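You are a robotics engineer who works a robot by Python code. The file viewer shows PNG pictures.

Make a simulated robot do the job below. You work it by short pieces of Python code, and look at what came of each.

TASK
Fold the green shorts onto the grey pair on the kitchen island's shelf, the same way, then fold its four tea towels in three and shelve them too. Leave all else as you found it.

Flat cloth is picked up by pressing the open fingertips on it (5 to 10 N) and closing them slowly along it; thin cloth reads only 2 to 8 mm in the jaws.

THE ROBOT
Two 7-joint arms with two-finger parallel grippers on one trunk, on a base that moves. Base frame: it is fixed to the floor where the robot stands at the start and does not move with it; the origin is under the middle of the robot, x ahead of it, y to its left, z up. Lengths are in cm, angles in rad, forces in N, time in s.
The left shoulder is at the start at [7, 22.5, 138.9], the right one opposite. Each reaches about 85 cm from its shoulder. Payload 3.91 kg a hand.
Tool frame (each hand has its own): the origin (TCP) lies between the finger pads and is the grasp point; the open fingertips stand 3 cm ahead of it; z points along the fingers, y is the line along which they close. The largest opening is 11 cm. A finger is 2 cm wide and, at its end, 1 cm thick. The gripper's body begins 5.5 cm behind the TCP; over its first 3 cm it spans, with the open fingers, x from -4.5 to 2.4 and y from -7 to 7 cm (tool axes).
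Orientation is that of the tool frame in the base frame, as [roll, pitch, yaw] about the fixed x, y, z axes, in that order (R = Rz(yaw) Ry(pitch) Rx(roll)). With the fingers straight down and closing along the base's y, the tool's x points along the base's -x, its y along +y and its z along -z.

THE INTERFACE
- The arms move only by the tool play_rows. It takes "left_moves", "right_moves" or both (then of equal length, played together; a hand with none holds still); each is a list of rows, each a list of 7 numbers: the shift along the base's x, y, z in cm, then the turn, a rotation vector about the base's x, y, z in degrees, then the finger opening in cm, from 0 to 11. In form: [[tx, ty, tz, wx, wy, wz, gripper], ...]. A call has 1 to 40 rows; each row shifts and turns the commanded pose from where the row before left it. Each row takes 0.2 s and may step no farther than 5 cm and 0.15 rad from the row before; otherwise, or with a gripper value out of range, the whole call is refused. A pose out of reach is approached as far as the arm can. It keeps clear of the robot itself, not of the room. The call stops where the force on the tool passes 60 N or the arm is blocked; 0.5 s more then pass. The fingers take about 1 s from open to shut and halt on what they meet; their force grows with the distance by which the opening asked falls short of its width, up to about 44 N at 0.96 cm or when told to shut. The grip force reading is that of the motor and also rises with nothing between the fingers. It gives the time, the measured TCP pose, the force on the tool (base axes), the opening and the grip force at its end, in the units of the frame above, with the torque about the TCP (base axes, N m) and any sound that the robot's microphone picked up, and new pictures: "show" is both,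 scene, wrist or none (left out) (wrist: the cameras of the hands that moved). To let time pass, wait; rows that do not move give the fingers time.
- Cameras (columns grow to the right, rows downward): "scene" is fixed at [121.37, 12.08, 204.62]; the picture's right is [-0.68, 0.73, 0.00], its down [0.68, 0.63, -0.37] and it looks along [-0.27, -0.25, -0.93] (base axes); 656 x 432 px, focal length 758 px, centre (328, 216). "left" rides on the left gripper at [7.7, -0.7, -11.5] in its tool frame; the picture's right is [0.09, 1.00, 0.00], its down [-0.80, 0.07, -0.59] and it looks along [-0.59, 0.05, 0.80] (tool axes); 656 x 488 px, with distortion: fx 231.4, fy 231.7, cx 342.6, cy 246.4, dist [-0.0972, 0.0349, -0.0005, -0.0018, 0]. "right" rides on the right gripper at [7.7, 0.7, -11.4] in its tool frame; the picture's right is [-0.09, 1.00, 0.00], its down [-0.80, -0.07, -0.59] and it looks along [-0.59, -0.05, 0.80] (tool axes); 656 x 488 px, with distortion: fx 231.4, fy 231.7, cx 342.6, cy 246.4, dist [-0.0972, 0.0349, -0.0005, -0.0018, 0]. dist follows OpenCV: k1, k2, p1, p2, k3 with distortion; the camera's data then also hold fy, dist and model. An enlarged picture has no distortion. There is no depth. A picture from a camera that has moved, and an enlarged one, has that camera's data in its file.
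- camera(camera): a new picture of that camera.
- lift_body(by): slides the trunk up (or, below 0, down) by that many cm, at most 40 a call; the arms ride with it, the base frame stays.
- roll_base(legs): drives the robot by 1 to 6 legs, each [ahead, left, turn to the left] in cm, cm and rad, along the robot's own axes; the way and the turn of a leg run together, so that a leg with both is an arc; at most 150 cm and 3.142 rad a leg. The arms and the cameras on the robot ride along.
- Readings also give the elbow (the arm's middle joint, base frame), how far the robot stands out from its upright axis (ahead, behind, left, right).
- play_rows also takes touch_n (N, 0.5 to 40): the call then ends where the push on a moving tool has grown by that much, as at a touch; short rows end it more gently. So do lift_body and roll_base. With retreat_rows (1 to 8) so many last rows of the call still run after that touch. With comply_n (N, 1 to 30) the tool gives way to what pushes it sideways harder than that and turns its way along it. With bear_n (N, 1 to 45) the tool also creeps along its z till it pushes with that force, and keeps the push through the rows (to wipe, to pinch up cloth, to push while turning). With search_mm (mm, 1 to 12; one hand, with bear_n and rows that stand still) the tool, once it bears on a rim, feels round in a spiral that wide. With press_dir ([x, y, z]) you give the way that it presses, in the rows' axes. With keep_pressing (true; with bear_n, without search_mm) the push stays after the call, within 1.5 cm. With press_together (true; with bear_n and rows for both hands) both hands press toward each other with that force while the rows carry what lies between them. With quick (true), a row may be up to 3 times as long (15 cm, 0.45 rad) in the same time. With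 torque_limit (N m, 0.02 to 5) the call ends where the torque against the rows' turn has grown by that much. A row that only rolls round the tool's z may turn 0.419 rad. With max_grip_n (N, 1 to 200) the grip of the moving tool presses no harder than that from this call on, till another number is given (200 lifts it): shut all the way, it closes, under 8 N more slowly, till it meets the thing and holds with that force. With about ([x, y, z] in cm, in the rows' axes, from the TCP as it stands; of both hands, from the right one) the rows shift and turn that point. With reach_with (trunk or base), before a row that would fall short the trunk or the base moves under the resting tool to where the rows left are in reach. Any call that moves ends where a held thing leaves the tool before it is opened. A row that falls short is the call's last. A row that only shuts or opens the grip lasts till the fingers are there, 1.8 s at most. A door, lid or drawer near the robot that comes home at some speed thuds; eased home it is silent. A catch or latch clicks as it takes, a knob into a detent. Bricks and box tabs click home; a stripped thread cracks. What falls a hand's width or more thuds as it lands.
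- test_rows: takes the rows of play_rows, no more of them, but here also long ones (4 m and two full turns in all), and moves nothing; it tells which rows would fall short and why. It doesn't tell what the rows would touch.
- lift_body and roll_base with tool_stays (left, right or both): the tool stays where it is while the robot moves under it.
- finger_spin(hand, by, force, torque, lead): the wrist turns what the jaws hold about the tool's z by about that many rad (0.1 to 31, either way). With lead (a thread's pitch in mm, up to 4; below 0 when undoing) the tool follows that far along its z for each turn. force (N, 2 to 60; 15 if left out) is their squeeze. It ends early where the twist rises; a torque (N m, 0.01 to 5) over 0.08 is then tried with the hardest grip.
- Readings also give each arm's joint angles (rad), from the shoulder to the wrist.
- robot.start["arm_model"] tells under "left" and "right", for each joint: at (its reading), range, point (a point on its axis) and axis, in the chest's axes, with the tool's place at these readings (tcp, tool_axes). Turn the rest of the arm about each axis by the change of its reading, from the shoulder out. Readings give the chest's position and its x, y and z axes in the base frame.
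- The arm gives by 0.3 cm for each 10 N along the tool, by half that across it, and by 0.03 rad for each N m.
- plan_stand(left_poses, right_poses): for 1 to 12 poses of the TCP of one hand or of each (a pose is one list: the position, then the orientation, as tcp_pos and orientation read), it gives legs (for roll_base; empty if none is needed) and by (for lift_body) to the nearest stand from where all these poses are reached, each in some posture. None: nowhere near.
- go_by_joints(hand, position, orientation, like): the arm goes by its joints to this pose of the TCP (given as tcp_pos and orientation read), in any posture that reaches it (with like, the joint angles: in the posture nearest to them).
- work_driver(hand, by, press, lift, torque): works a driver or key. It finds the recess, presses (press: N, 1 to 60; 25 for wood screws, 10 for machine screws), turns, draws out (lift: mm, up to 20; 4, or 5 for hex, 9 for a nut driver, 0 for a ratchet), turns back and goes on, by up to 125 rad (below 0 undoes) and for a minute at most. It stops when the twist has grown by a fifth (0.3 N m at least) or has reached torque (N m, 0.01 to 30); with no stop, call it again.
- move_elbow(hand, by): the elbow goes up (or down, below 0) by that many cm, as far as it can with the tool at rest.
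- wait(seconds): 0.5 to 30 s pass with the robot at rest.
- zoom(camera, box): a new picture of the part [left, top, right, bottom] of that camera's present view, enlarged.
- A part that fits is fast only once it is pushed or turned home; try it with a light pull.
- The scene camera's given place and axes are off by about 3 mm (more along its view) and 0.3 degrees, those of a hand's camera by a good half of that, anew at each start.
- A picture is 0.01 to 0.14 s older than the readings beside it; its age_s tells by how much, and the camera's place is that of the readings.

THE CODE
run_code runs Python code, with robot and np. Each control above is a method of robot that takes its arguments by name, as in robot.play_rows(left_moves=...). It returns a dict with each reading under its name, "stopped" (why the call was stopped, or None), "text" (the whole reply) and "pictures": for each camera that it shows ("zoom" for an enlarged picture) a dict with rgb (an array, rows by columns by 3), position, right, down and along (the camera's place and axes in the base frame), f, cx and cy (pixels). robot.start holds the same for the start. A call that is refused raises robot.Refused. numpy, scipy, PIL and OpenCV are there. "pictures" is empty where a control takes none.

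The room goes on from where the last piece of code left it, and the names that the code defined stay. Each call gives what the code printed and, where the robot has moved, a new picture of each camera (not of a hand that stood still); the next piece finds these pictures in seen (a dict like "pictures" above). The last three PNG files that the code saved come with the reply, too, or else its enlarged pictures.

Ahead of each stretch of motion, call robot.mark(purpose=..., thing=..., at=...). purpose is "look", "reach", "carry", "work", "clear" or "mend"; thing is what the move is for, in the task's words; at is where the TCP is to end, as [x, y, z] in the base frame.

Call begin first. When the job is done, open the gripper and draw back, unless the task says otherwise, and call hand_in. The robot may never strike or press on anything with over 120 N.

Request:
begin()

```text
The code runs in /workdir/runs/start0.
clock: 0.0
left_tcp_pos: [42.35, 13.2, 90.51]
left_orientation: [3.14, 0.0, -3.142]
left_ft_force: [0.0, 0.0, 0.0]
left_moment: [0.0, 0.0, 0.0]
left_grip_width: 11.0
left_grip_force: 0.1
left_joint angles: [-0.058, 0.021, -0.272, 1.71, 0.054, -1.646, 0.218]
left_elbow: [7.2, 22.6, 108.8]
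right_tcp_pos: [43.03, -21.71, 84.32]
right_orientation: [3.14, 0.0, 3.14]
right_ft_force: [0.0, 0.0, 0.0]
right_moment: [0.0, 0.0, 0.0]
right_grip_width: 11.0
right_grip_force: 0.0
right_joint angles: [0.632, 0.691, -1.122, 1.386, -1.169, -0.611, 1.974]
right_elbow: [22.0, -40.2, 119.8]
trunk travel left (down, up): [-88.4, 5.6]
robot x, y, heading: [0.03, -0.3, 0.0]
stands out: [50.0, 26.0, 28.0, 48.0]
chest position: [0.45, -0.11, 138.89]
chest axes: [[1.0, 0.0, -0.0032], [0.0, 1.0, 0.0008], [0.0032, -0.0008, 1.0]]
at 0 s; pictures: scene, right, left
```

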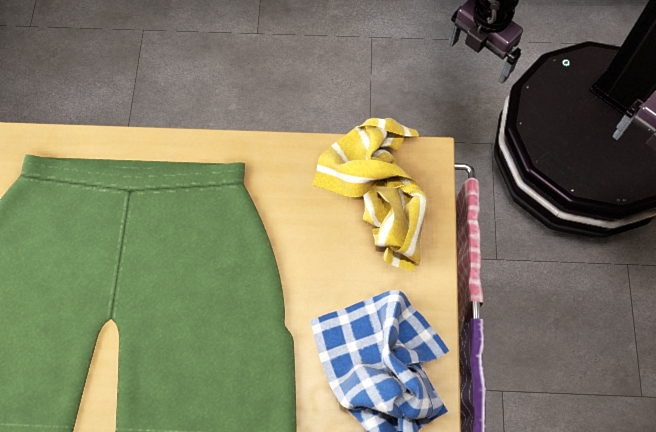

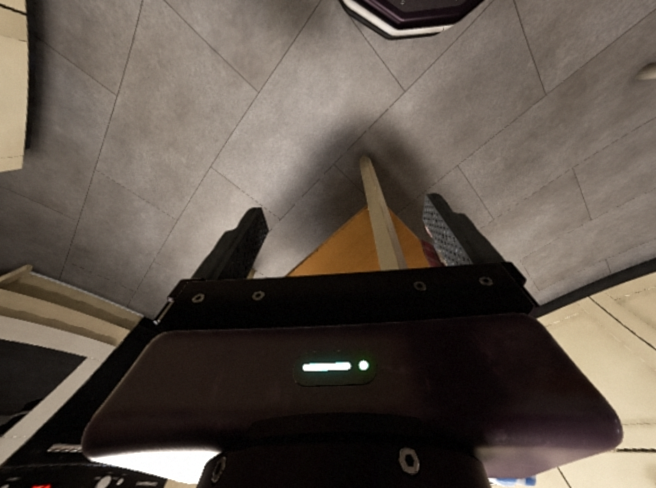

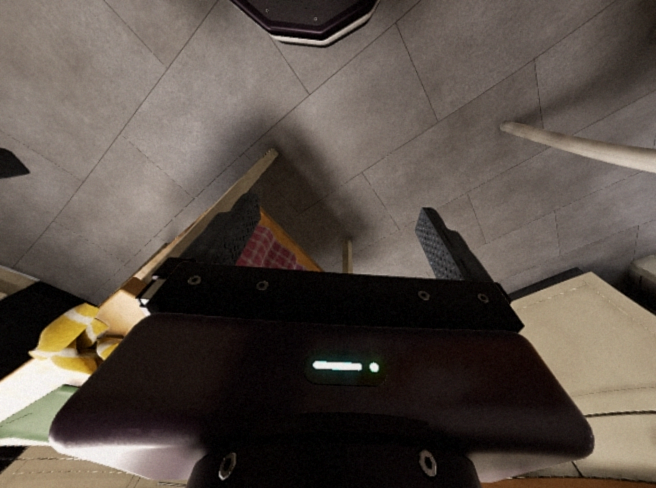

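```python
import json
s=robot.start
for k,v in s.items():
    if k!='pictures': print(k, v if k!='text' else '')
for c,p in s['pictures'].items():
    print(c,{k:v for k,v in p.items() if k!='rgb'})
from PIL import Image
Image.fromarray(s['pictures']['scene']['rgb']).resize((1312,864),Image.LANCZOS).save('s.png')
```

```text
stopped None
text 
clock 0.0
left_tcp_pos [42.35, 13.2, 90.51]
left_orientation [3.14, 0.0, -3.142]
left_ft_force [0.0, 0.0, 0.0]
left_moment [0.0, 0.0, 0.0]
left_grip_width 11.0
left_grip_force 0.1
left_joint angles [-0.058, 0.021, -0.272, 1.71, 0.054, -1.646, 0.218]
left_elbow [7.2, 22.6, 108.8]
right_tcp_pos [43.03, -21.71, 84.32]
right_orientation [3.14, 0.0, 3.14]
right_ft_force [0.0, 0.0, 0.0]
right_moment [0.0, 0.0, 0.0]
right_grip_width 11.0
right_grip_force 0.0
right_joint angles [0.632, 0.691, -1.122, 1.386, -1.169, -0.611, 1.974]
right_elbow [22.0, -40.2, 119.8]
trunk travel left (down, up) [-88.4, 5.6]
robot x, y, heading [0.03, -0.3, 0.0]
stands out [50.0, 26.0, 28.0, 48.0]
chest position [0.45, -0.11, 138.89]
chest axes [[1.0, 0.0, -0.0032], [0.0, 1.0, 0.0008], [0.0032, -0.0008, 1.0]]
arm_model {'left': {'at': [-0.05777, 0.02129, -0.27245, 1.71025, 0.05393, -1.64602, 0.21886], 'range': [[-1.15192, 2.96706], [-0.40143, 2.56563], [-2.56563, 2.56563], [0.03491, 2.51327], [-1.46608, 1.46608], [-2.00713, 2.00713], [-3.00197, 3.00197]], 'point': [[6.55, 15.61, 0.03], [6.55, 22.61, 0.02], [6.06, 22.79, -8.96], [6.84, 22.69, -30.04], [34.35, 14.98, -29.72], [41.64, 13.35, -29.11], [41.68, 13.35, -34.61]], 'axis': [[0.0, -1.0, 0.0008], [0.9985, 0.0, -0.0545], [0.0545, -0.0206, 0.9983], [-0.2698, -0.9629, -0.0051], [-0.0797, 0.017, 0.9967], [-0.2177, -0.976, -0.0007], [-0.0063, 0.0007, 1.0]], 'slides': [False, False, False, False, False, False,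 False], 'tcp': [41.76, 13.34, -48.1], 'tool_axes': [[-1.0, 0.0005, -0.0063], [0.0005, 1.0, -0.0007], [0.0063, -0.0007, -1.0]]}, 'right': {'at': [0.63233, 0.69132, -1.12312, 1.38649, -1.16867, -0.61052, 1.97397], 'range': [[-1.15192, 2.96706], [-0.40143, 2.56563], [-2.56563, 2.56563], [0.03491, 2.51327], [-1.46608, 1.46608], [-2.00713, 2.00713], [-3.00197, 3.00197]], 'point': [[6.55, -15.39, 0.05], [6.55, -22.39, 0.06], [10.67, -28.14, -5.52], [21.65, -40.14, -18.94], [44.0, -25.53, -29.09], [42.36, -21.57, -35.24], [42.4, -21.57, -40.74]], 'axis': [[0.0, -1.0, 0.0008], [-0.8047, -0.0005, -0.5937], [0.4574, -0.638, -0.6195], [0.5615, -0.333, 0.7575], [0.3233, -0.7544, -0.5712], [0.9207, 0.3903, 0.0056], [0.0062, -0.0001, -1.0]], 'slides': [False, False, False, False, False, False, False], 'tcp': [42.48, -21.58, -54.24], 'tool_axes': [[-1.0, 0.0023, -0.0062], [0.0023, 1.0, -0.0001], [0.0062, -0.0001, -1.0]]}}
scene {'position': array([121.37,  12.08, 204.62]), 'right': array([-0.6785,  0.7346,  0.    ]), 'down': array([ 0.6821,  0.6301, -0.3711]), 'along': array([-0.2726, -0.2518, -0.9286]), 'f': 758.5, 'cx': 328.0, 'cy': 216.0, 'age_s': 0.073}
right {'position': array([ 35.32, -21.07,  95.75]), 'right': array([0.0908, 0.9959, 0.0019]), 'down': array([ 0.8017, -0.0742,  0.5931]), 'along': array([ 0.5908, -0.0523, -0.8052]), 'f': 231.4, 'cx': 342.6, 'cy': 246.4, 'fy': 231.7, 'dist': array([-0.0972,  0.0349, -0.0005, -0.0018,  0.    ]), 'model': 'radial', 'age_s': 0.017}
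left {'position': array([ 34.66,  12.61, 101.88]), 'right': array([-0.0873,  0.9962,  0.0015]), 'down': array([0.8018, 0.0693, 0.5935]), 'along': array([ 0.5912,  0.053 , -0.8049]), 'f': 231.4, 'cx': 342.6, 'cy': 246.4, 'fy': 231.7, 'dist': array([-0.0972,  0.0349, -0.0005, -0.0018,  0.    ]), 'model': 'radial', 'age_s': 0.028}
at 0 s; pictures: s.png
```

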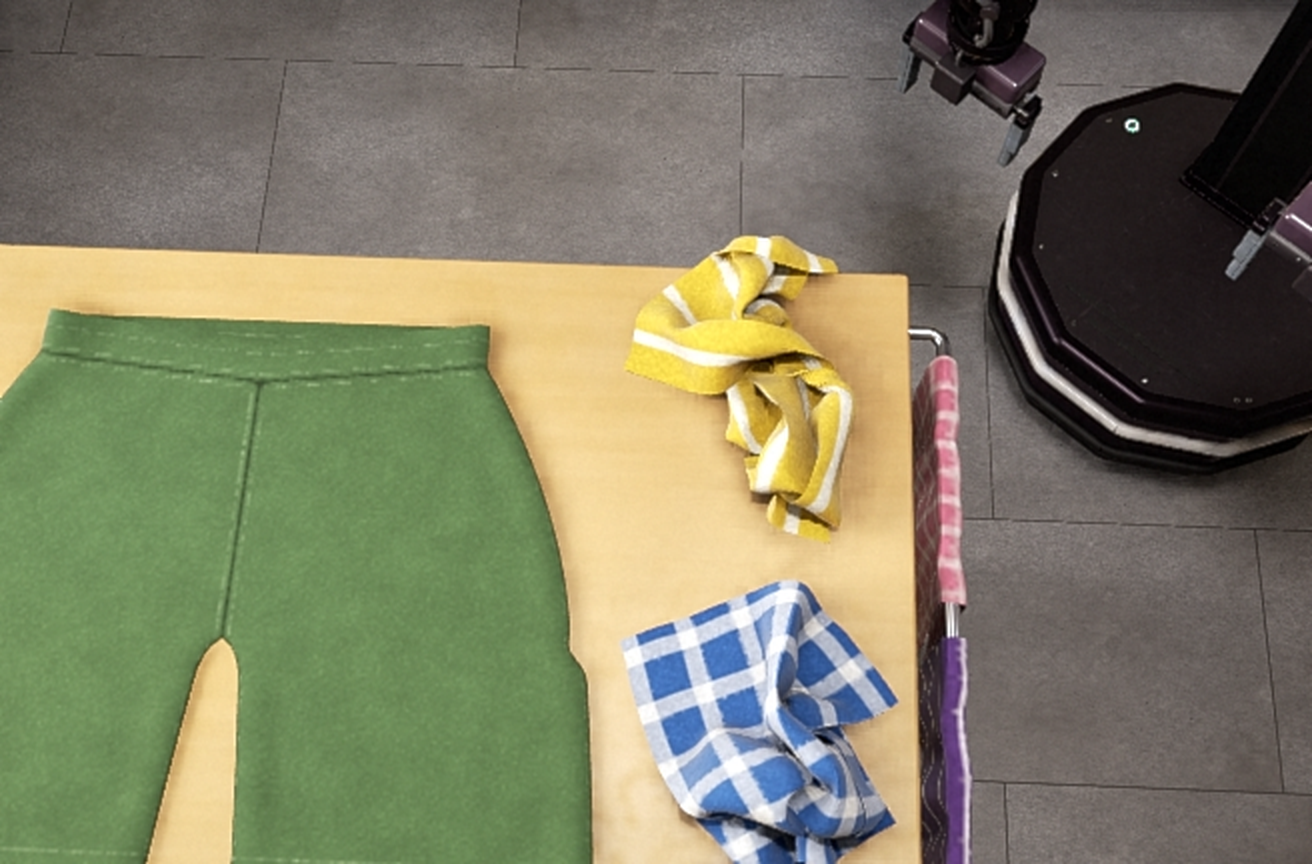

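```python
import cv2
from PIL import Image, ImageDraw
from scipy.spatial.transform import Rotation as Rot
np.set_printoptions(precision=2,suppress=True,linewidth=160)
def ray(p,u,v):
    if 'dist' in p and p['dist'] is not None and np.any(np.array(p['dist'])!=0):
        K=np.array([[p['f'],0,p['cx']],[0,p.get('fy',p['f']),p['cy']],[0,0,1.]])
        xy=cv2.undistortPointsIter(np.array([[[u,v]]],float),K,np.array(p['dist'],float),None,None,(3,100,1e-9))[0,0]
    else:
        xy=np.array([(u-p['cx'])/p['f'],(v-p['cy'])/p.get('fy',p['f'])])
    d=xy[0]*np.array(p['right'])+xy[1]*np.array(p['down'])+np.array(p['along'])
    return np.array(p['position'],float),d/np.linalg.norm(d)
def onz(p,u,v,z):
    o,d=ray(p,u,v); return o+d*(z-o[2])/d[2]
def proj(p,P):
    P=np.array(P,float).reshape(-1,3)-np.array(p['position'])
    x=P@np.array(p['right']);y=P@np.array(p['down']);z=P@np.array(p['along'])
    a=x/z;b=y/z
    if 'dist' in p and p['dist'] is not None:
        k1,k2,p1,p2,k3=p['dist'];r2=a*a+b*b
        k=1+k1*r2+k2*r2*r2+k3*r2**3
        a,b=a*k+2*p1*a*b+p2*(r2+2*a*a),b*k+p1*(r2+2*b*b)+2*p2*a*b
    uv=np.stack([p['cx']+p['f']*a,p['cy']+p.get('fy',p['f'])*b],1)
    uv[z<=0.01]=-1e4
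    return uv
def tri(obs):
    A=np.zeros((3,3));b=np.zeros(3);R=[]
    for p,u,v in obs:
        o,d=ray(p,u,v);M=np.eye(3)-np.outer(d,d);A+=M;b+=M@o;R.append((o,M))
    X=np.linalg.solve(A,b)
    return X,[round(float(np.linalg.norm(M@(X-o))),2) for o,M in R]
def up(p,name,s=2,flip=False):
    im=Image.fromarray(p['rgb']); im=im.resize((int(im.width*s),int(im.height*s)),Image.LANCZOS)
    if flip: im=im.rotate(180)
    im.save(name)
S0=robot.start['pictures']
up(S0['left'],'l.png',2,True);up(S0['right'],'r.png',2,True)
for z in (75,80,85,90):
    print(z,[onz(S0['scene'],u,v,z) for u,v in [(453,138),(0,123),(460,431)]])
```

```text
75 [array([ 55.2 , -16.38,  75.  ]), array([112.15, -82.84,  75.  ]), array([96.63, 18.93, 75.  ])]
80 [array([ 57.75, -15.29,  80.  ]), array([112.5 , -79.18,  80.  ]), array([97.58, 18.67, 80.  ])]
85 [array([ 60.31, -14.19,  85.  ]), array([112.86, -75.52,  85.  ]), array([98.54, 18.4 , 85.  ])]
90 [array([ 62.86, -13.09,  90.  ]), array([113.22, -71.86,  90.  ]), array([99.49, 18.14, 90.  ])]
at 0 s; pictures: l.png, r.png
```

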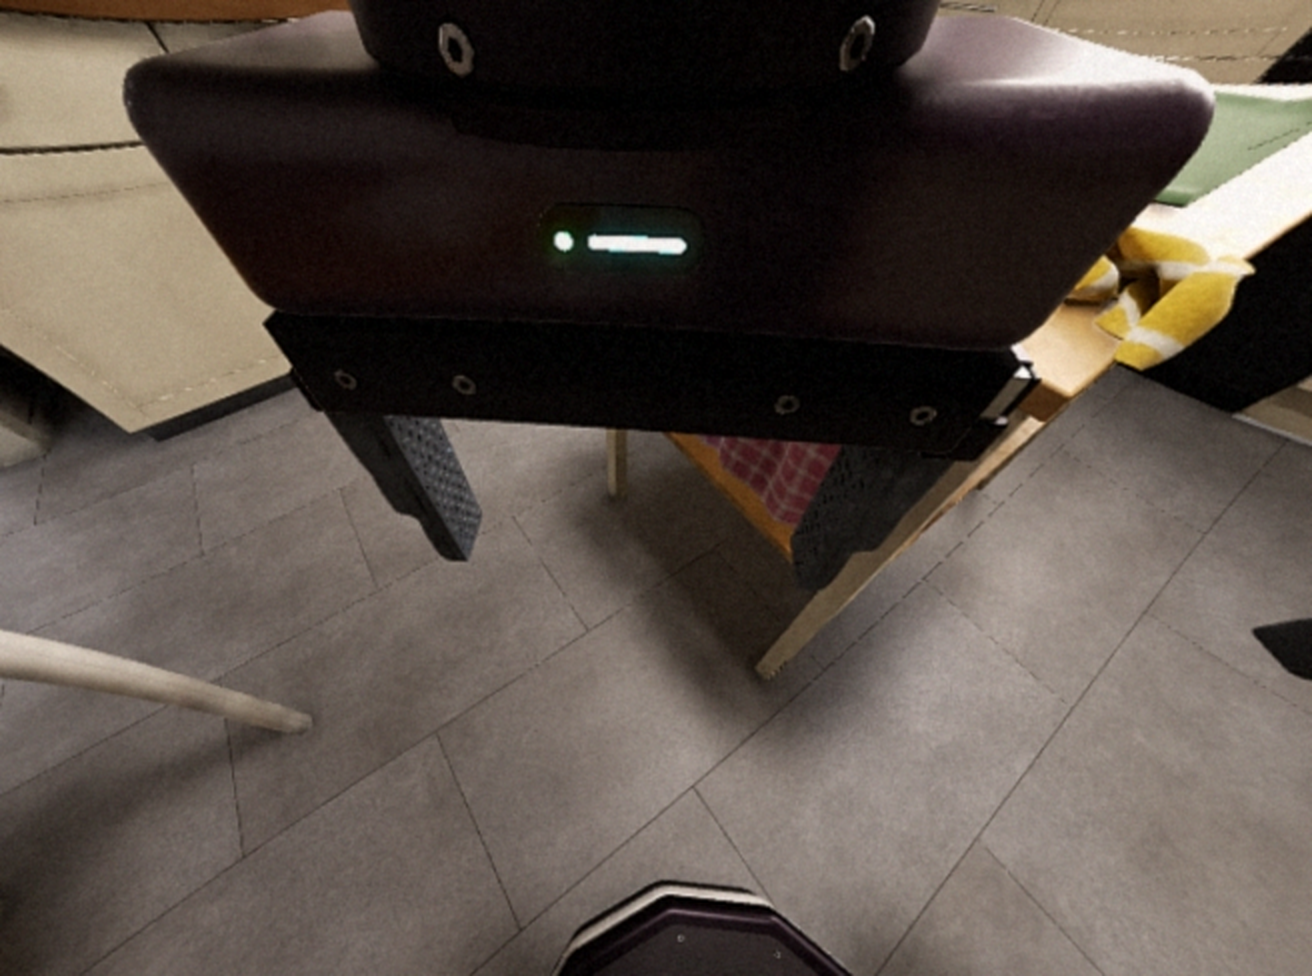

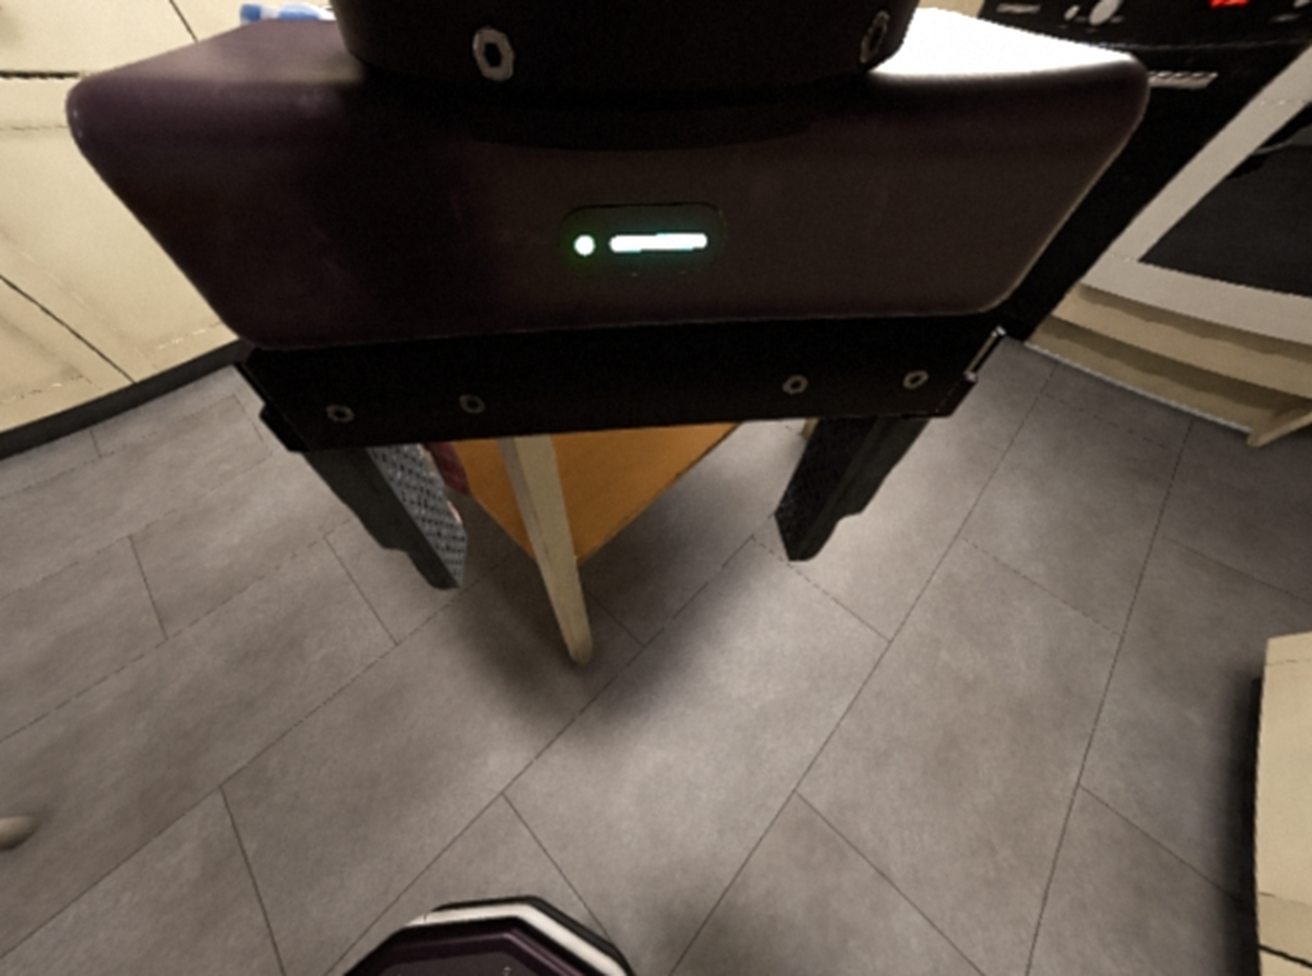

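```python
def fl(u,v,s=2): return (656-u/s-0.5,488-v/s-0.5)
print(tri([(S0['scene'],453.5,137.5),(S0['left'],*fl(1070,397))]))
print('leg',tri([(S0['right'],*fl(580,660)),(S0['left'],*fl(765,676))]))
print('yellow tip',tri([(S0['scene'],418,133),(S0['left'],*fl(1120,365))]))
def ortho(p,z,x0,x1,y0,y1,s):
    # image: up = +x, left = +y
    xs=np.arange(x1,x0,-1/s);ys=np.arange(y1,y0,-1/s)
    X,Y=np.meshgrid(xs,ys,indexing='ij')
    uv=proj(p,np.stack([X,Y,np.full_like(X,z)],-1)).reshape(*X.shape,2).astype(np.float32)
    return cv2.remap(p['rgb'],uv[...,0],uv[...,1],cv2.INTER_LINEAR)
for n in ('left','right'):
    im=Image.fromarray(ortho(S0[n],0,-60,220,-200,160,3)); d=ImageDraw.Draw(im)
    for x in range(-50,221,50): d.line([(0,(220-x)*3),(im.width,(220-x)*3)],fill=(0,255,255)); d.text((2,(220-x)*3),str(x),fill=(255,255,0))
    for y in range(-200,161,50): d.line([((160-y)*3,0),((160-y)*3,im.height)],fill=(0,255,255)); d.text(((160-y)*3,2),str(y),fill=(255,255,0))
    im.save(n+'.png')
```

```text
(array([ 58.72, -14.76,  82.06]), [0.08, 0.08])
leg (array([ 60.98, -14.1 ,   2.  ]), [0.37, 0.37])
yellow tip (array([ 62.45, -20.05,  82.12]), [0.11, 0.11])
at 0 s; pictures: left.png, right.png
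```

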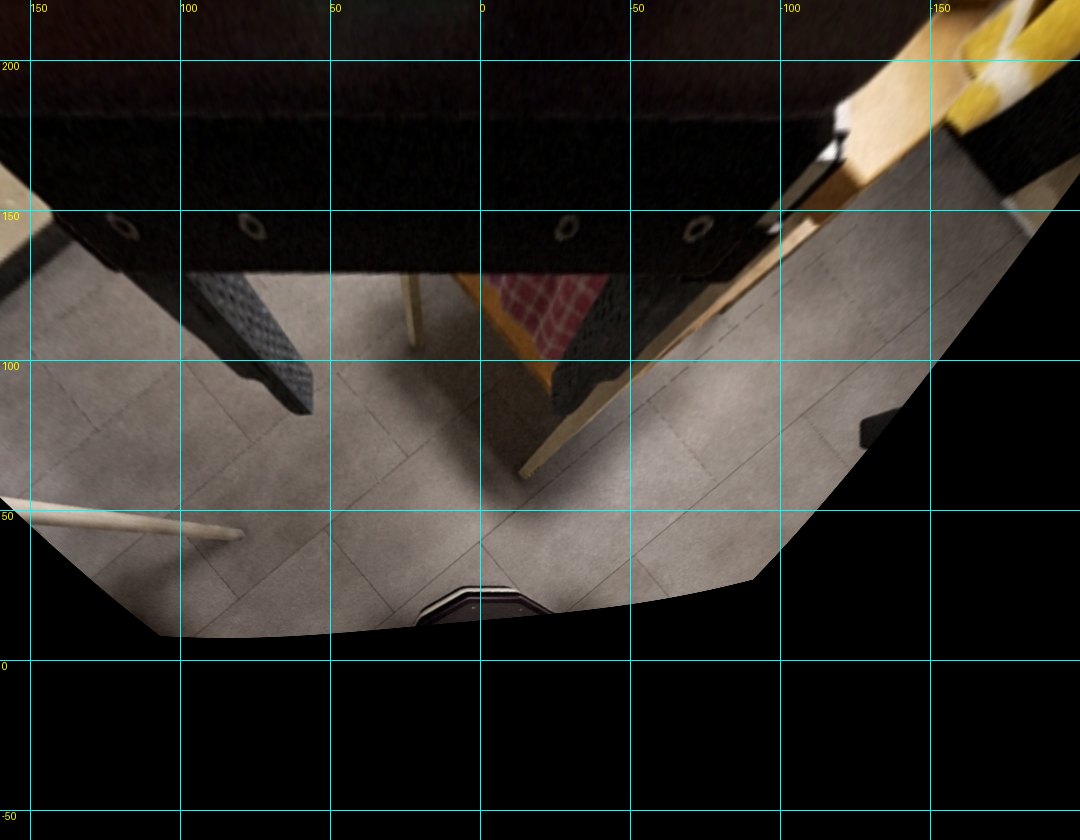

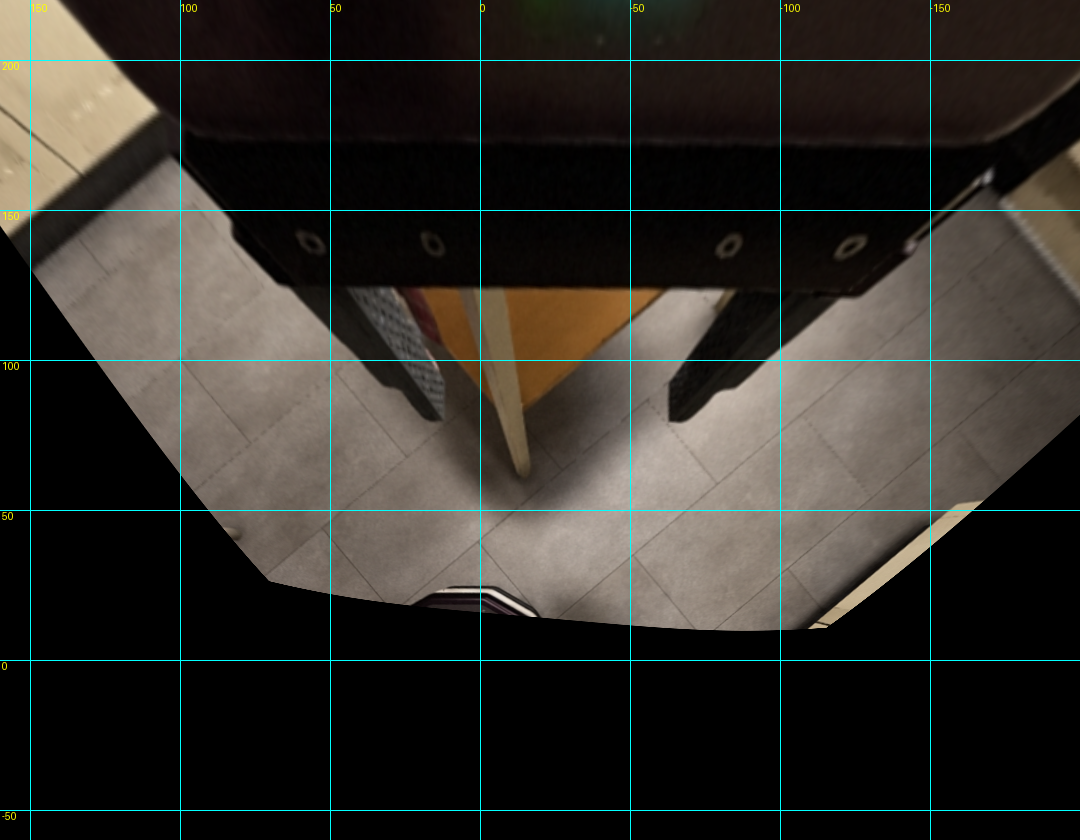

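```python
ZT=82.0
sc=S0['scene']
A=onz(sc,453.5,137.5,ZT);B=onz(sc,0,122.5,ZT);Cc=onz(sc,460,431,ZT)
print(A,B,Cc,np.degrees(np.arctan2(*(B-A)[1::-1])),np.degrees(np.arctan2(*(Cc-A)[1::-1])))
z1=robot.zoom(camera='scene',box=[290,100,510,290])['pictures']['zoom']
z2=robot.zoom(camera='scene',box=[290,270,510,432])['pictures']['zoom']
z3=robot.zoom(camera='scene',box=[0,120,330,432])['pictures']['zoom']
print(z1['rgb'].shape,{k:v for k,v in z1.items() if k!='rgb'})
```

```text
[ 58.63 -14.84  82.  ] [112.58 -77.8   82.  ] [97.96 18.56 82.  ] -49.40622291039734 40.343290890477036
(432, 656, 3) {'position': array([121.37,  12.08, 204.62]), 'right': array([-0.68,  0.73,  0.  ]), 'down': array([ 0.68,  0.63, -0.37]), 'along': array([-0.27, -0.25, -0.93]), 'f': 1724.5, 'cx': 164.3, 'cy': 263.7, 'age_s': 0.073}
at 0 s; pictures: 002_zoom.png, 003_zoom.png, 004_zoom.png
```

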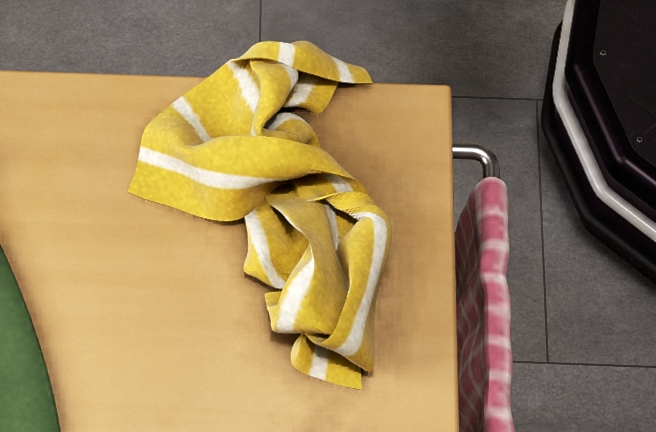

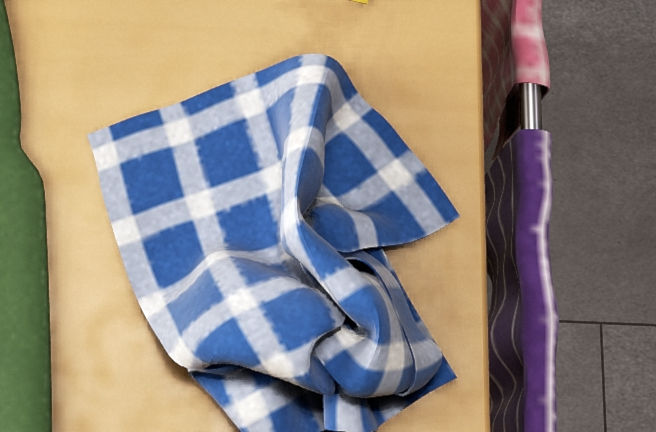

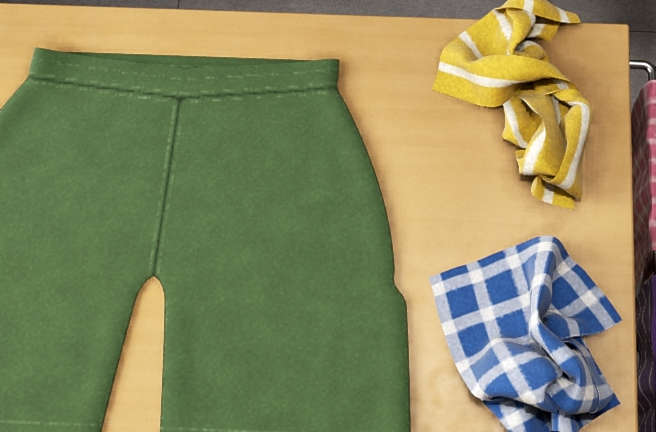

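```python
TH=np.radians(40.5)
C0=np.array([58.65,-14.8,0.])
Uv=np.array([np.sin(TH),-np.cos(TH),0]);Vv=np.array([np.cos(TH),np.sin(TH),0]);Zv=np.array([0,0,1.])
RI=np.stack([Uv,Vv,Zv],1)   # island -> base
def W(p): return np.asarray(p,float)@RI.T+C0
def I(P): return (np.asarray(P,float)-C0)@RI
def plan(p,z,u0=-10,u1=100,v0=-10,v1=70,s=10,name=None,grid=10,marks=None,gain=1.0):
    us=np.arange(u0,u1,1/s);vs=np.arange(v1,v0,-1/s)
    V,U=np.meshgrid(vs,us,indexing='ij')
    uv=proj(p,W(np.stack([U,V,np.full_like(U,z)],-1))).reshape(*U.shape,2).astype(np.float32)
    a=cv2.remap(p['rgb'],uv[...,0],uv[...,1],cv2.INTER_CUBIC)
    if gain!=1: a=(255*(a/255.)**(1/gain)).astype(np.uint8)
    if name:
        im=Image.fromarray(a);d=ImageDraw.Draw(im,'RGBA')
        if grid:
            for u in range(int(np.ceil(u0/grid))*grid,int(u1)+1,grid):
                d.line([((u-u0)*s,0),((u-u0)*s,im.height)],fill=(0,255,255,90));d.text(((u-u0)*s+2,2),str(u),fill=(255,0,0))
            for v in range(int(np.ceil(v0/grid))*grid,int(v1)+1,grid):
                d.line([(0,(v1-v)*s),(im.width,(v1-v)*s)],fill=(0,255,255,90));d.text((2,(v1-v)*s+2),str(v),fill=(255,0,0))
        for m in (marks or []):
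            x,y=(m[0]-u0)*s,(v1-m[1])*s; d.ellipse([x-4,y-4,x+4,y+4],outline=(255,0,0),width=2)
        im.save(name)
    return a
plan(sc,ZT,name='p.png',s=11)
print(I(sc['position']),I([0,0,0]))
for uv in [(24,155),(245,163),(244,185),(131,190),(110,319),(286,325),(296,431),(117,431),(74,431)]:
    print(uv,I(onz(sc,*uv,ZT+.5)))
```

```text
[ 20.29  65.15 204.62] [-49.34 -34.99   0.  ]
(24, 155) [77.07  6.74 82.5 ]
(245, 163) [37.38  6.79 82.5 ]
(244, 185) [37.22 11.08 82.5 ]
(131, 190) [56.99 12.81 82.5 ]
(110, 319) [57.31 36.   82.5 ]
(286, 325) [28.32 35.88 82.5 ]
(296, 431) [25.77 52.61 82.5 ]
(117, 431) [53.62 53.69 82.5 ]
(74, 431) [60.32 53.95 82.5 ]
at 0 s; pictures: p.png
```

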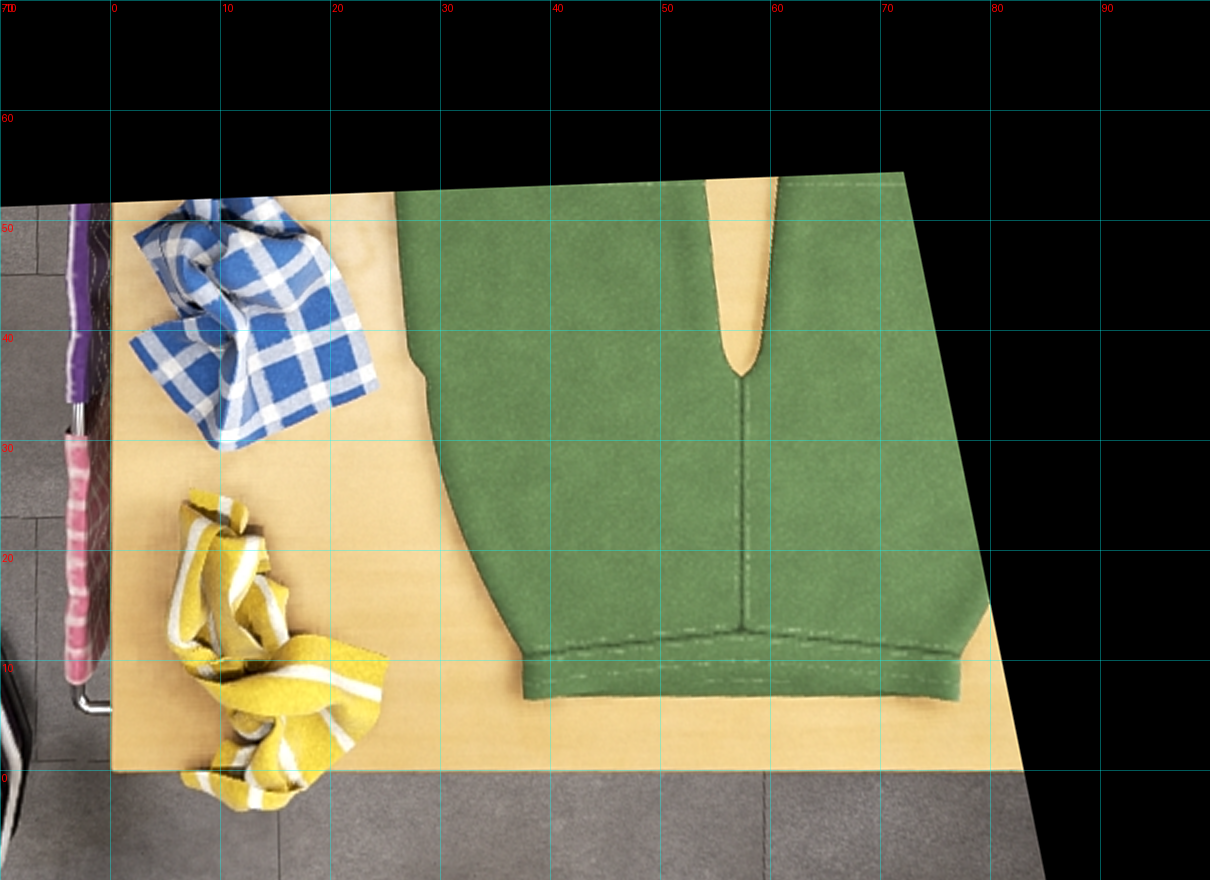

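```python
a=plan(sc,0,-90,170,-130,110,4,name='f1.png',grid=20)
a=plan(S0['right'],0,-90,170,-130,110,4,name='f2.png',grid=20)
# base height
print(tri([(S0['left'],*fl(683,938)),(S0['right'],*fl(506,972))]))
print(tri([(S0['left'],*fl(668,884)),(S0['right'],*fl(440,905))]))
print('shelf edge pts'); 
for z in (36,40,44,48): print(z,[I(onz(S0['right'],*fl(u,v),z)) for u,v in [(583,560),(738,424),(530,558),(470,495)]],[I(onz(S0['left'],*fl(u,v),z)) for u,v in [(790,558),(668,435)]])
AM=robot.start['arm_model']
def fk(h,q,frames=False):
    m=AM[h];R=np.eye(3);t=np.zeros(3);pts=[];axs=[]
    for i in range(7):
        p=np.array(m['point'][i]);a=np.array(m['axis'][i]);a=a/np.linalg.norm(a)
        pts.append(R@p+t);axs.append(R@a)
        Ri=Rot.from_rotvec(a*(q[i]-m['at'][i])).as_matrix()
        t=R@(p-Ri@p)+t;R=R@Ri
    P=R@np.array(m['tcp'])+t;Rt=R@np.array(m['tool_axes']).T
    return (P,Rt,np.array(pts),np.array(axs)) if frames else (P,Rt)
print(fk('left',np.zeros(7),True));print(fk('right',np.zeros(7),True))
```

```text
(array([15.39,  0.98, -8.78]), [0.73, 0.73])
(array([25.97,  5.72, 13.46]), [0.27, 0.27])
shelf edge pts
36 [array([ 6.87,  3.75, 36.  ]), array([44.14,  3.68, 36.  ]), array([ 1.71,  9.45, 36.  ]), array([ 1.93, 25.03, 36.  ])] [array([ 4.29, 11.73, 36.  ]), array([ 4.79, 43.61, 36.  ])]
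40 [array([ 5.72,  2.04, 40.  ]), array([40.49,  1.97, 40.  ]), array([ 0.9 ,  7.35, 40.  ]), array([ 1.11, 21.89, 40.  ])] [array([ 1.82, 10.99, 40.  ]), array([ 2.29, 40.93, 40.  ])]
44 [array([ 4.56,  0.33, 44.  ]), array([36.84,  0.26, 44.  ]), array([ 0.09,  5.26, 44.  ]), array([ 0.28, 18.76, 44.  ])] [array([-0.65, 10.26, 44.  ]), array([-0.21, 38.26, 44.  ])]
48 [array([ 3.41, -1.38, 48.  ]), array([33.19, -1.44, 48.  ]), array([-0.72,  3.17, 48.  ]), array([-0.54, 15.62, 48.  ])] [array([-3.12,  9.52, 48.  ]), array([-2.72, 35.58, 48.  ])]
(array([  6.82,  22.55, -84.96]), array([[-1., -0.,  0.],
       [-0.,  1., -0.],
       [-0., -0., -1.]]), array([[  6.55,  15.61,   0.03],
       [  6.55,  22.61,   0.02],
       [  6.58,  22.6 ,  -8.98],
       [  8.65,  22.59, -29.97],
       [  6.74,  22.57, -58.48],
       [  6.76,  22.56, -65.97],
       [  6.78,  22.56, -71.47]]), array([[ 0., -1.,  0.],
       [ 1.,  0.,  0.],
       [-0.,  0.,  1.],
       [ 0., -1.,  0.],
       [ 1., -0.,  0.],
       [ 0., -1.,  0.],
       [-0.,  0.,  1.]]))
(array([  6.83, -22.46, -84.93]), array([[-1.,  0.,  0.],
       [ 0.,  1., -0.],
       [-0., -0., -1.]]), array([[  6.55, -15.39,   0.05],
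       [  6.55, -22.39,   0.06],
       [  6.58, -22.4 ,  -8.95],
       [  8.65, -22.41, -29.94],
       [  6.75, -22.43, -58.44],
       [  6.77, -22.43, -65.93],
       [  6.79, -22.44, -71.43]]), array([[ 0., -1.,  0.],
       [-1., -0., -0.],
       [ 0., -0., -1.],
       [-0., -1.,  0.],
       [-1.,  0., -0.],
       [-0., -1.,  0.],
       [ 0., -0., -1.]]))
at 0 s; pictures: f1.png, f2.png
```

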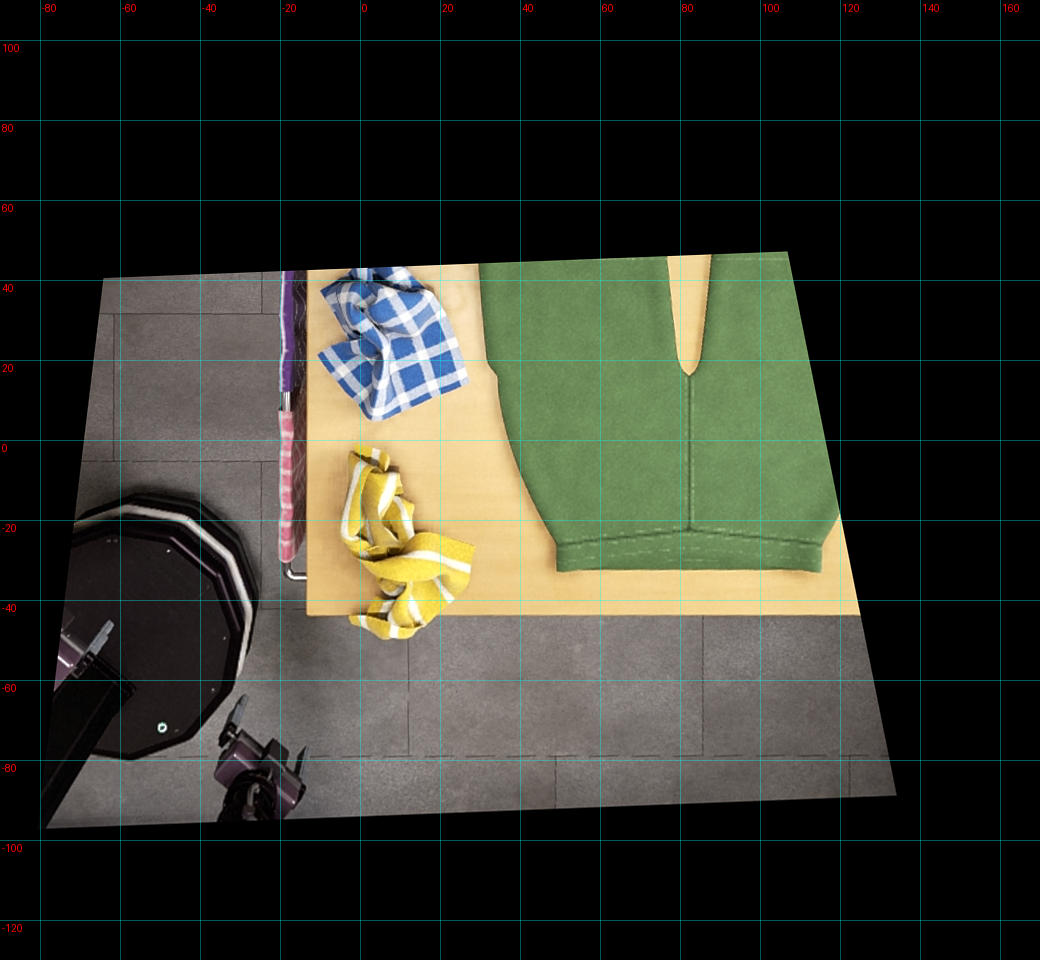

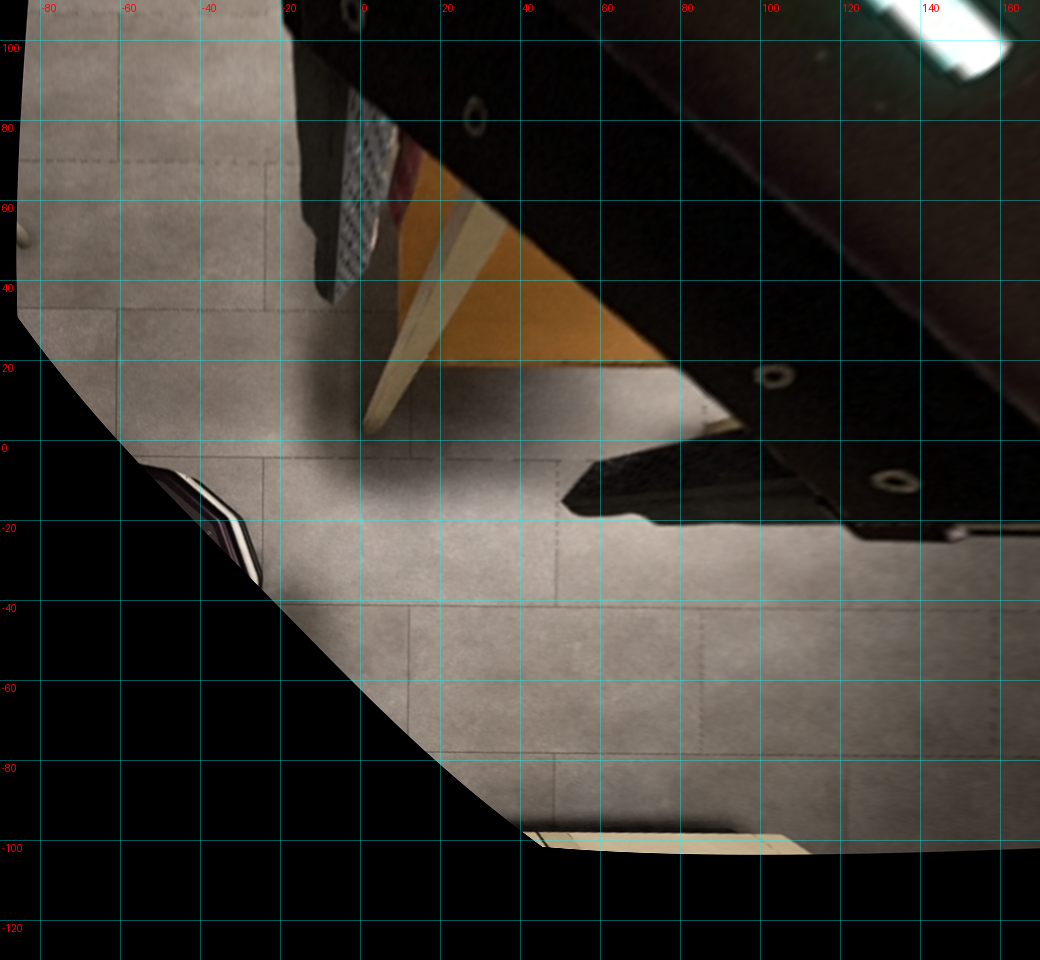

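```python
ST=dict(robot.start)
def upd(r):
    for k,v in r.items():
        if k not in('pictures',): ST[k]=v
    return r
def pos(h): return I(ST[h+'_tcp_pos'])
def rot(h): return RI.T@Rot.from_euler('xyz',ST[h+'_orientation']).as_matrix()
def base():
    x,y,t=ST['robot x, y, heading']; p=I([x,y,0]); return np.array([p[0],p[1],np.degrees(t-TH)])
R0=np.array([[0,-1,0],[-1,0,0],[0,0,-1.]]).T
def ori(yaw=0,pitch=0,spin=0,lean=0):
    # yaw about up; pitch>0 points the fingers forward; lean>0 points them to the left; spin about the tool's z
    return Rot.from_euler('z',yaw,degrees=True).as_matrix()@Rot.from_euler('x',pitch,degrees=True).as_matrix()@Rot.from_euler('y',lean,degrees=True).as_matrix()@R0@Rot.from_euler('z',spin,degrees=True).as_matrix()
def rep(r=None):
    if r is not None: print('stopped:',r['stopped'])
    for h in('left','right'):
        print(h,pos(h),'z',rot(h)[:,2],'y',rot(h)[:,1],'F',np.array(ST[h+'_ft_force'])@RI,'w',ST[h+'_grip_width'],'g',ST[h+'_grip_force'],'elb',I(ST[h+'_elbow']),'q',ST[h+'_joint angles'])
    print('base',base(),'chest z',ST['chest position'][2],'t',ST['clock'])
def leg_to(u,v,hd,frm=None):
    b=base() if frm is None else np.array(frm,float)
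    dth=np.radians(hd-b[2]); h=np.radians(b[2])+dth/2
    fw=np.array([-np.sin(h),np.cos(h)]);lf=np.array([-np.cos(h),-np.sin(h)])
    d=np.array([u,v])-b[:2];k=1/np.sinc(dth/2/np.pi)
    return [float(d@fw*k),float(d@lf*k),float(dth)]
rep()
l=leg_to(-30,-54,0);print(l)
robot.mark(purpose='reach',thing='green shorts and the shelf of the kitchen island',at=list(W([72,-12,84])))
r=upd(robot.roll_base(legs=[l]));print(r['text']);rep(r)
```

```text
left [-31.88   5.79  90.51] z [-0.  0. -1.] y [-0.76  0.65  0.  ] F [0. 0. 0.] w 11.0 g 0.1 elb [-61.85 -14.83 108.8 ] q [-0.058, 0.021, -0.272, 1.71, 0.054, -1.646, 0.218]
right [ -4.89 -16.37  84.32] z [-0.  0. -1.] y [-0.76  0.65  0.  ] F [0. 0. 0.] w 11.0 g 0.0 elb [ -4.49 -44.36 119.8 ] q [0.632, 0.691, -1.122, 1.386, -1.169, -0.611, 1.974]
base [-49.1  -35.16 -40.5 ] chest z 138.89 t 0.0
[-11.301584191830782, -24.954012252657282, 0.7068583470577035]
clock: 2.8
left_tcp_pos: [21.69, 10.57, 90.55]
left_orientation: [3.14, -0.002, -2.437]
left_ft_force: [-0.8, 0.3, 0.7]
left_moment: [0.08, -0.07, -0.06]
left_grip_width: 11.0
left_grip_force: 0.1
left_joint angles: [-0.058, 0.023, -0.274, 1.71, 0.054, -1.648, 0.22]
left_elbow: [-11.2, -5.0, 108.8]
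right_tcp_pos: [44.89, -15.5, 84.33]
right_orientation: [3.14, -0.002, -2.438]
right_ft_force: [-0.2, 1.0, -1.0]
right_moment: [-0.13, 0.05, 0.24]
right_grip_width: 11.0
right_grip_force: 0.0
right_joint angles: [0.634, 0.691, -1.122, 1.384, -1.169, -0.609, 1.974]
right_elbow: [40.9, -43.2, 119.9]
trunk travel left (down, up): [-88.4, 5.6]
robot x, y, heading: [-2.07, -26.97, 0.711]
stands out: [50.0, 26.0, 28.0, 48.0]
chest position: [-1.54, -26.74, 138.88]
chest axes: [[0.7607, 0.6491, -0.003], [-0.6491, 0.7607, 0.0013], [0.0031, 0.001, 1.0]]
stopped: None
left [-43.3  -11.63  90.55] z [-0. -0. -1.] y [-1.  0.  0.] F [-0.75 -0.41  0.7 ] w 11.0 g 0.1 elb [-52.82 -46.75 108.8 ] q [-0.058, 0.023, -0.274, 1.71, 0.054, -1.648, 0.22]
right [ -8.4  -10.92  84.33] z [-0. -0. -1.] y [-1.  0.  0.] F [-0.89  0.5  -1.  ] w 11.0 g 0.0 elb [ 10.07 -31.94 119.9 ] q [0.634, 0.691, -1.122, 1.384, -1.169, -0.609, 1.974]
base [-30.18 -54.08   0.24] chest z 138.88 t 2.8
at 3 s; pictures: scene, right, left
```

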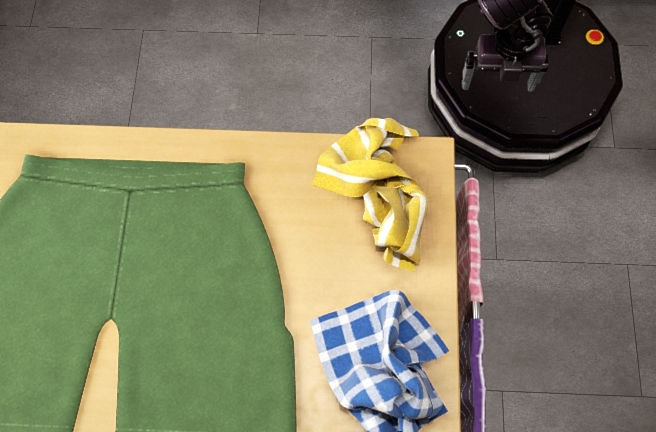

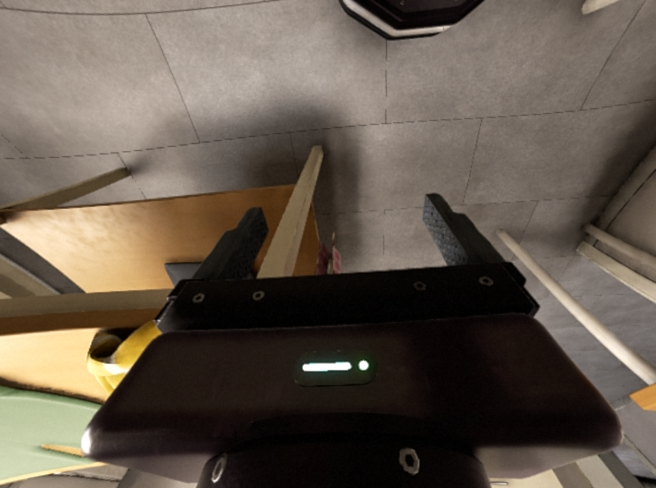

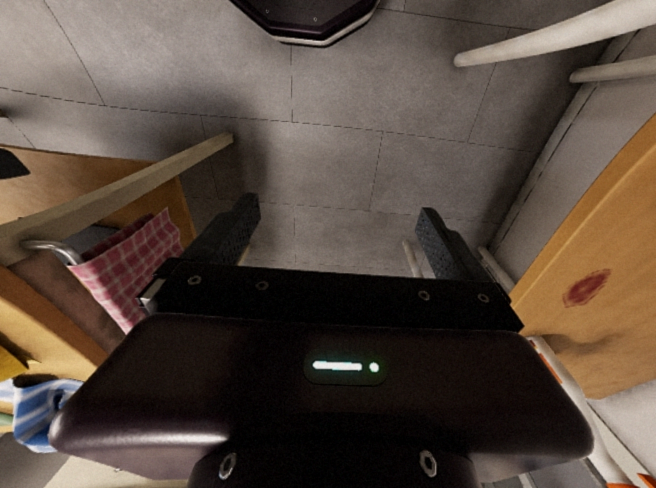

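```python
S1=dict(seen)
up(S1['left'],'l.png',2,True);up(S1['right'],'r.png',2,True)
plan(S1['right'],42,-30,110,-20,80,8,name='f2.png',grid=10,gain=1.5)
```

```text
at 3 s; pictures: l.png, r.png, f2.png
```

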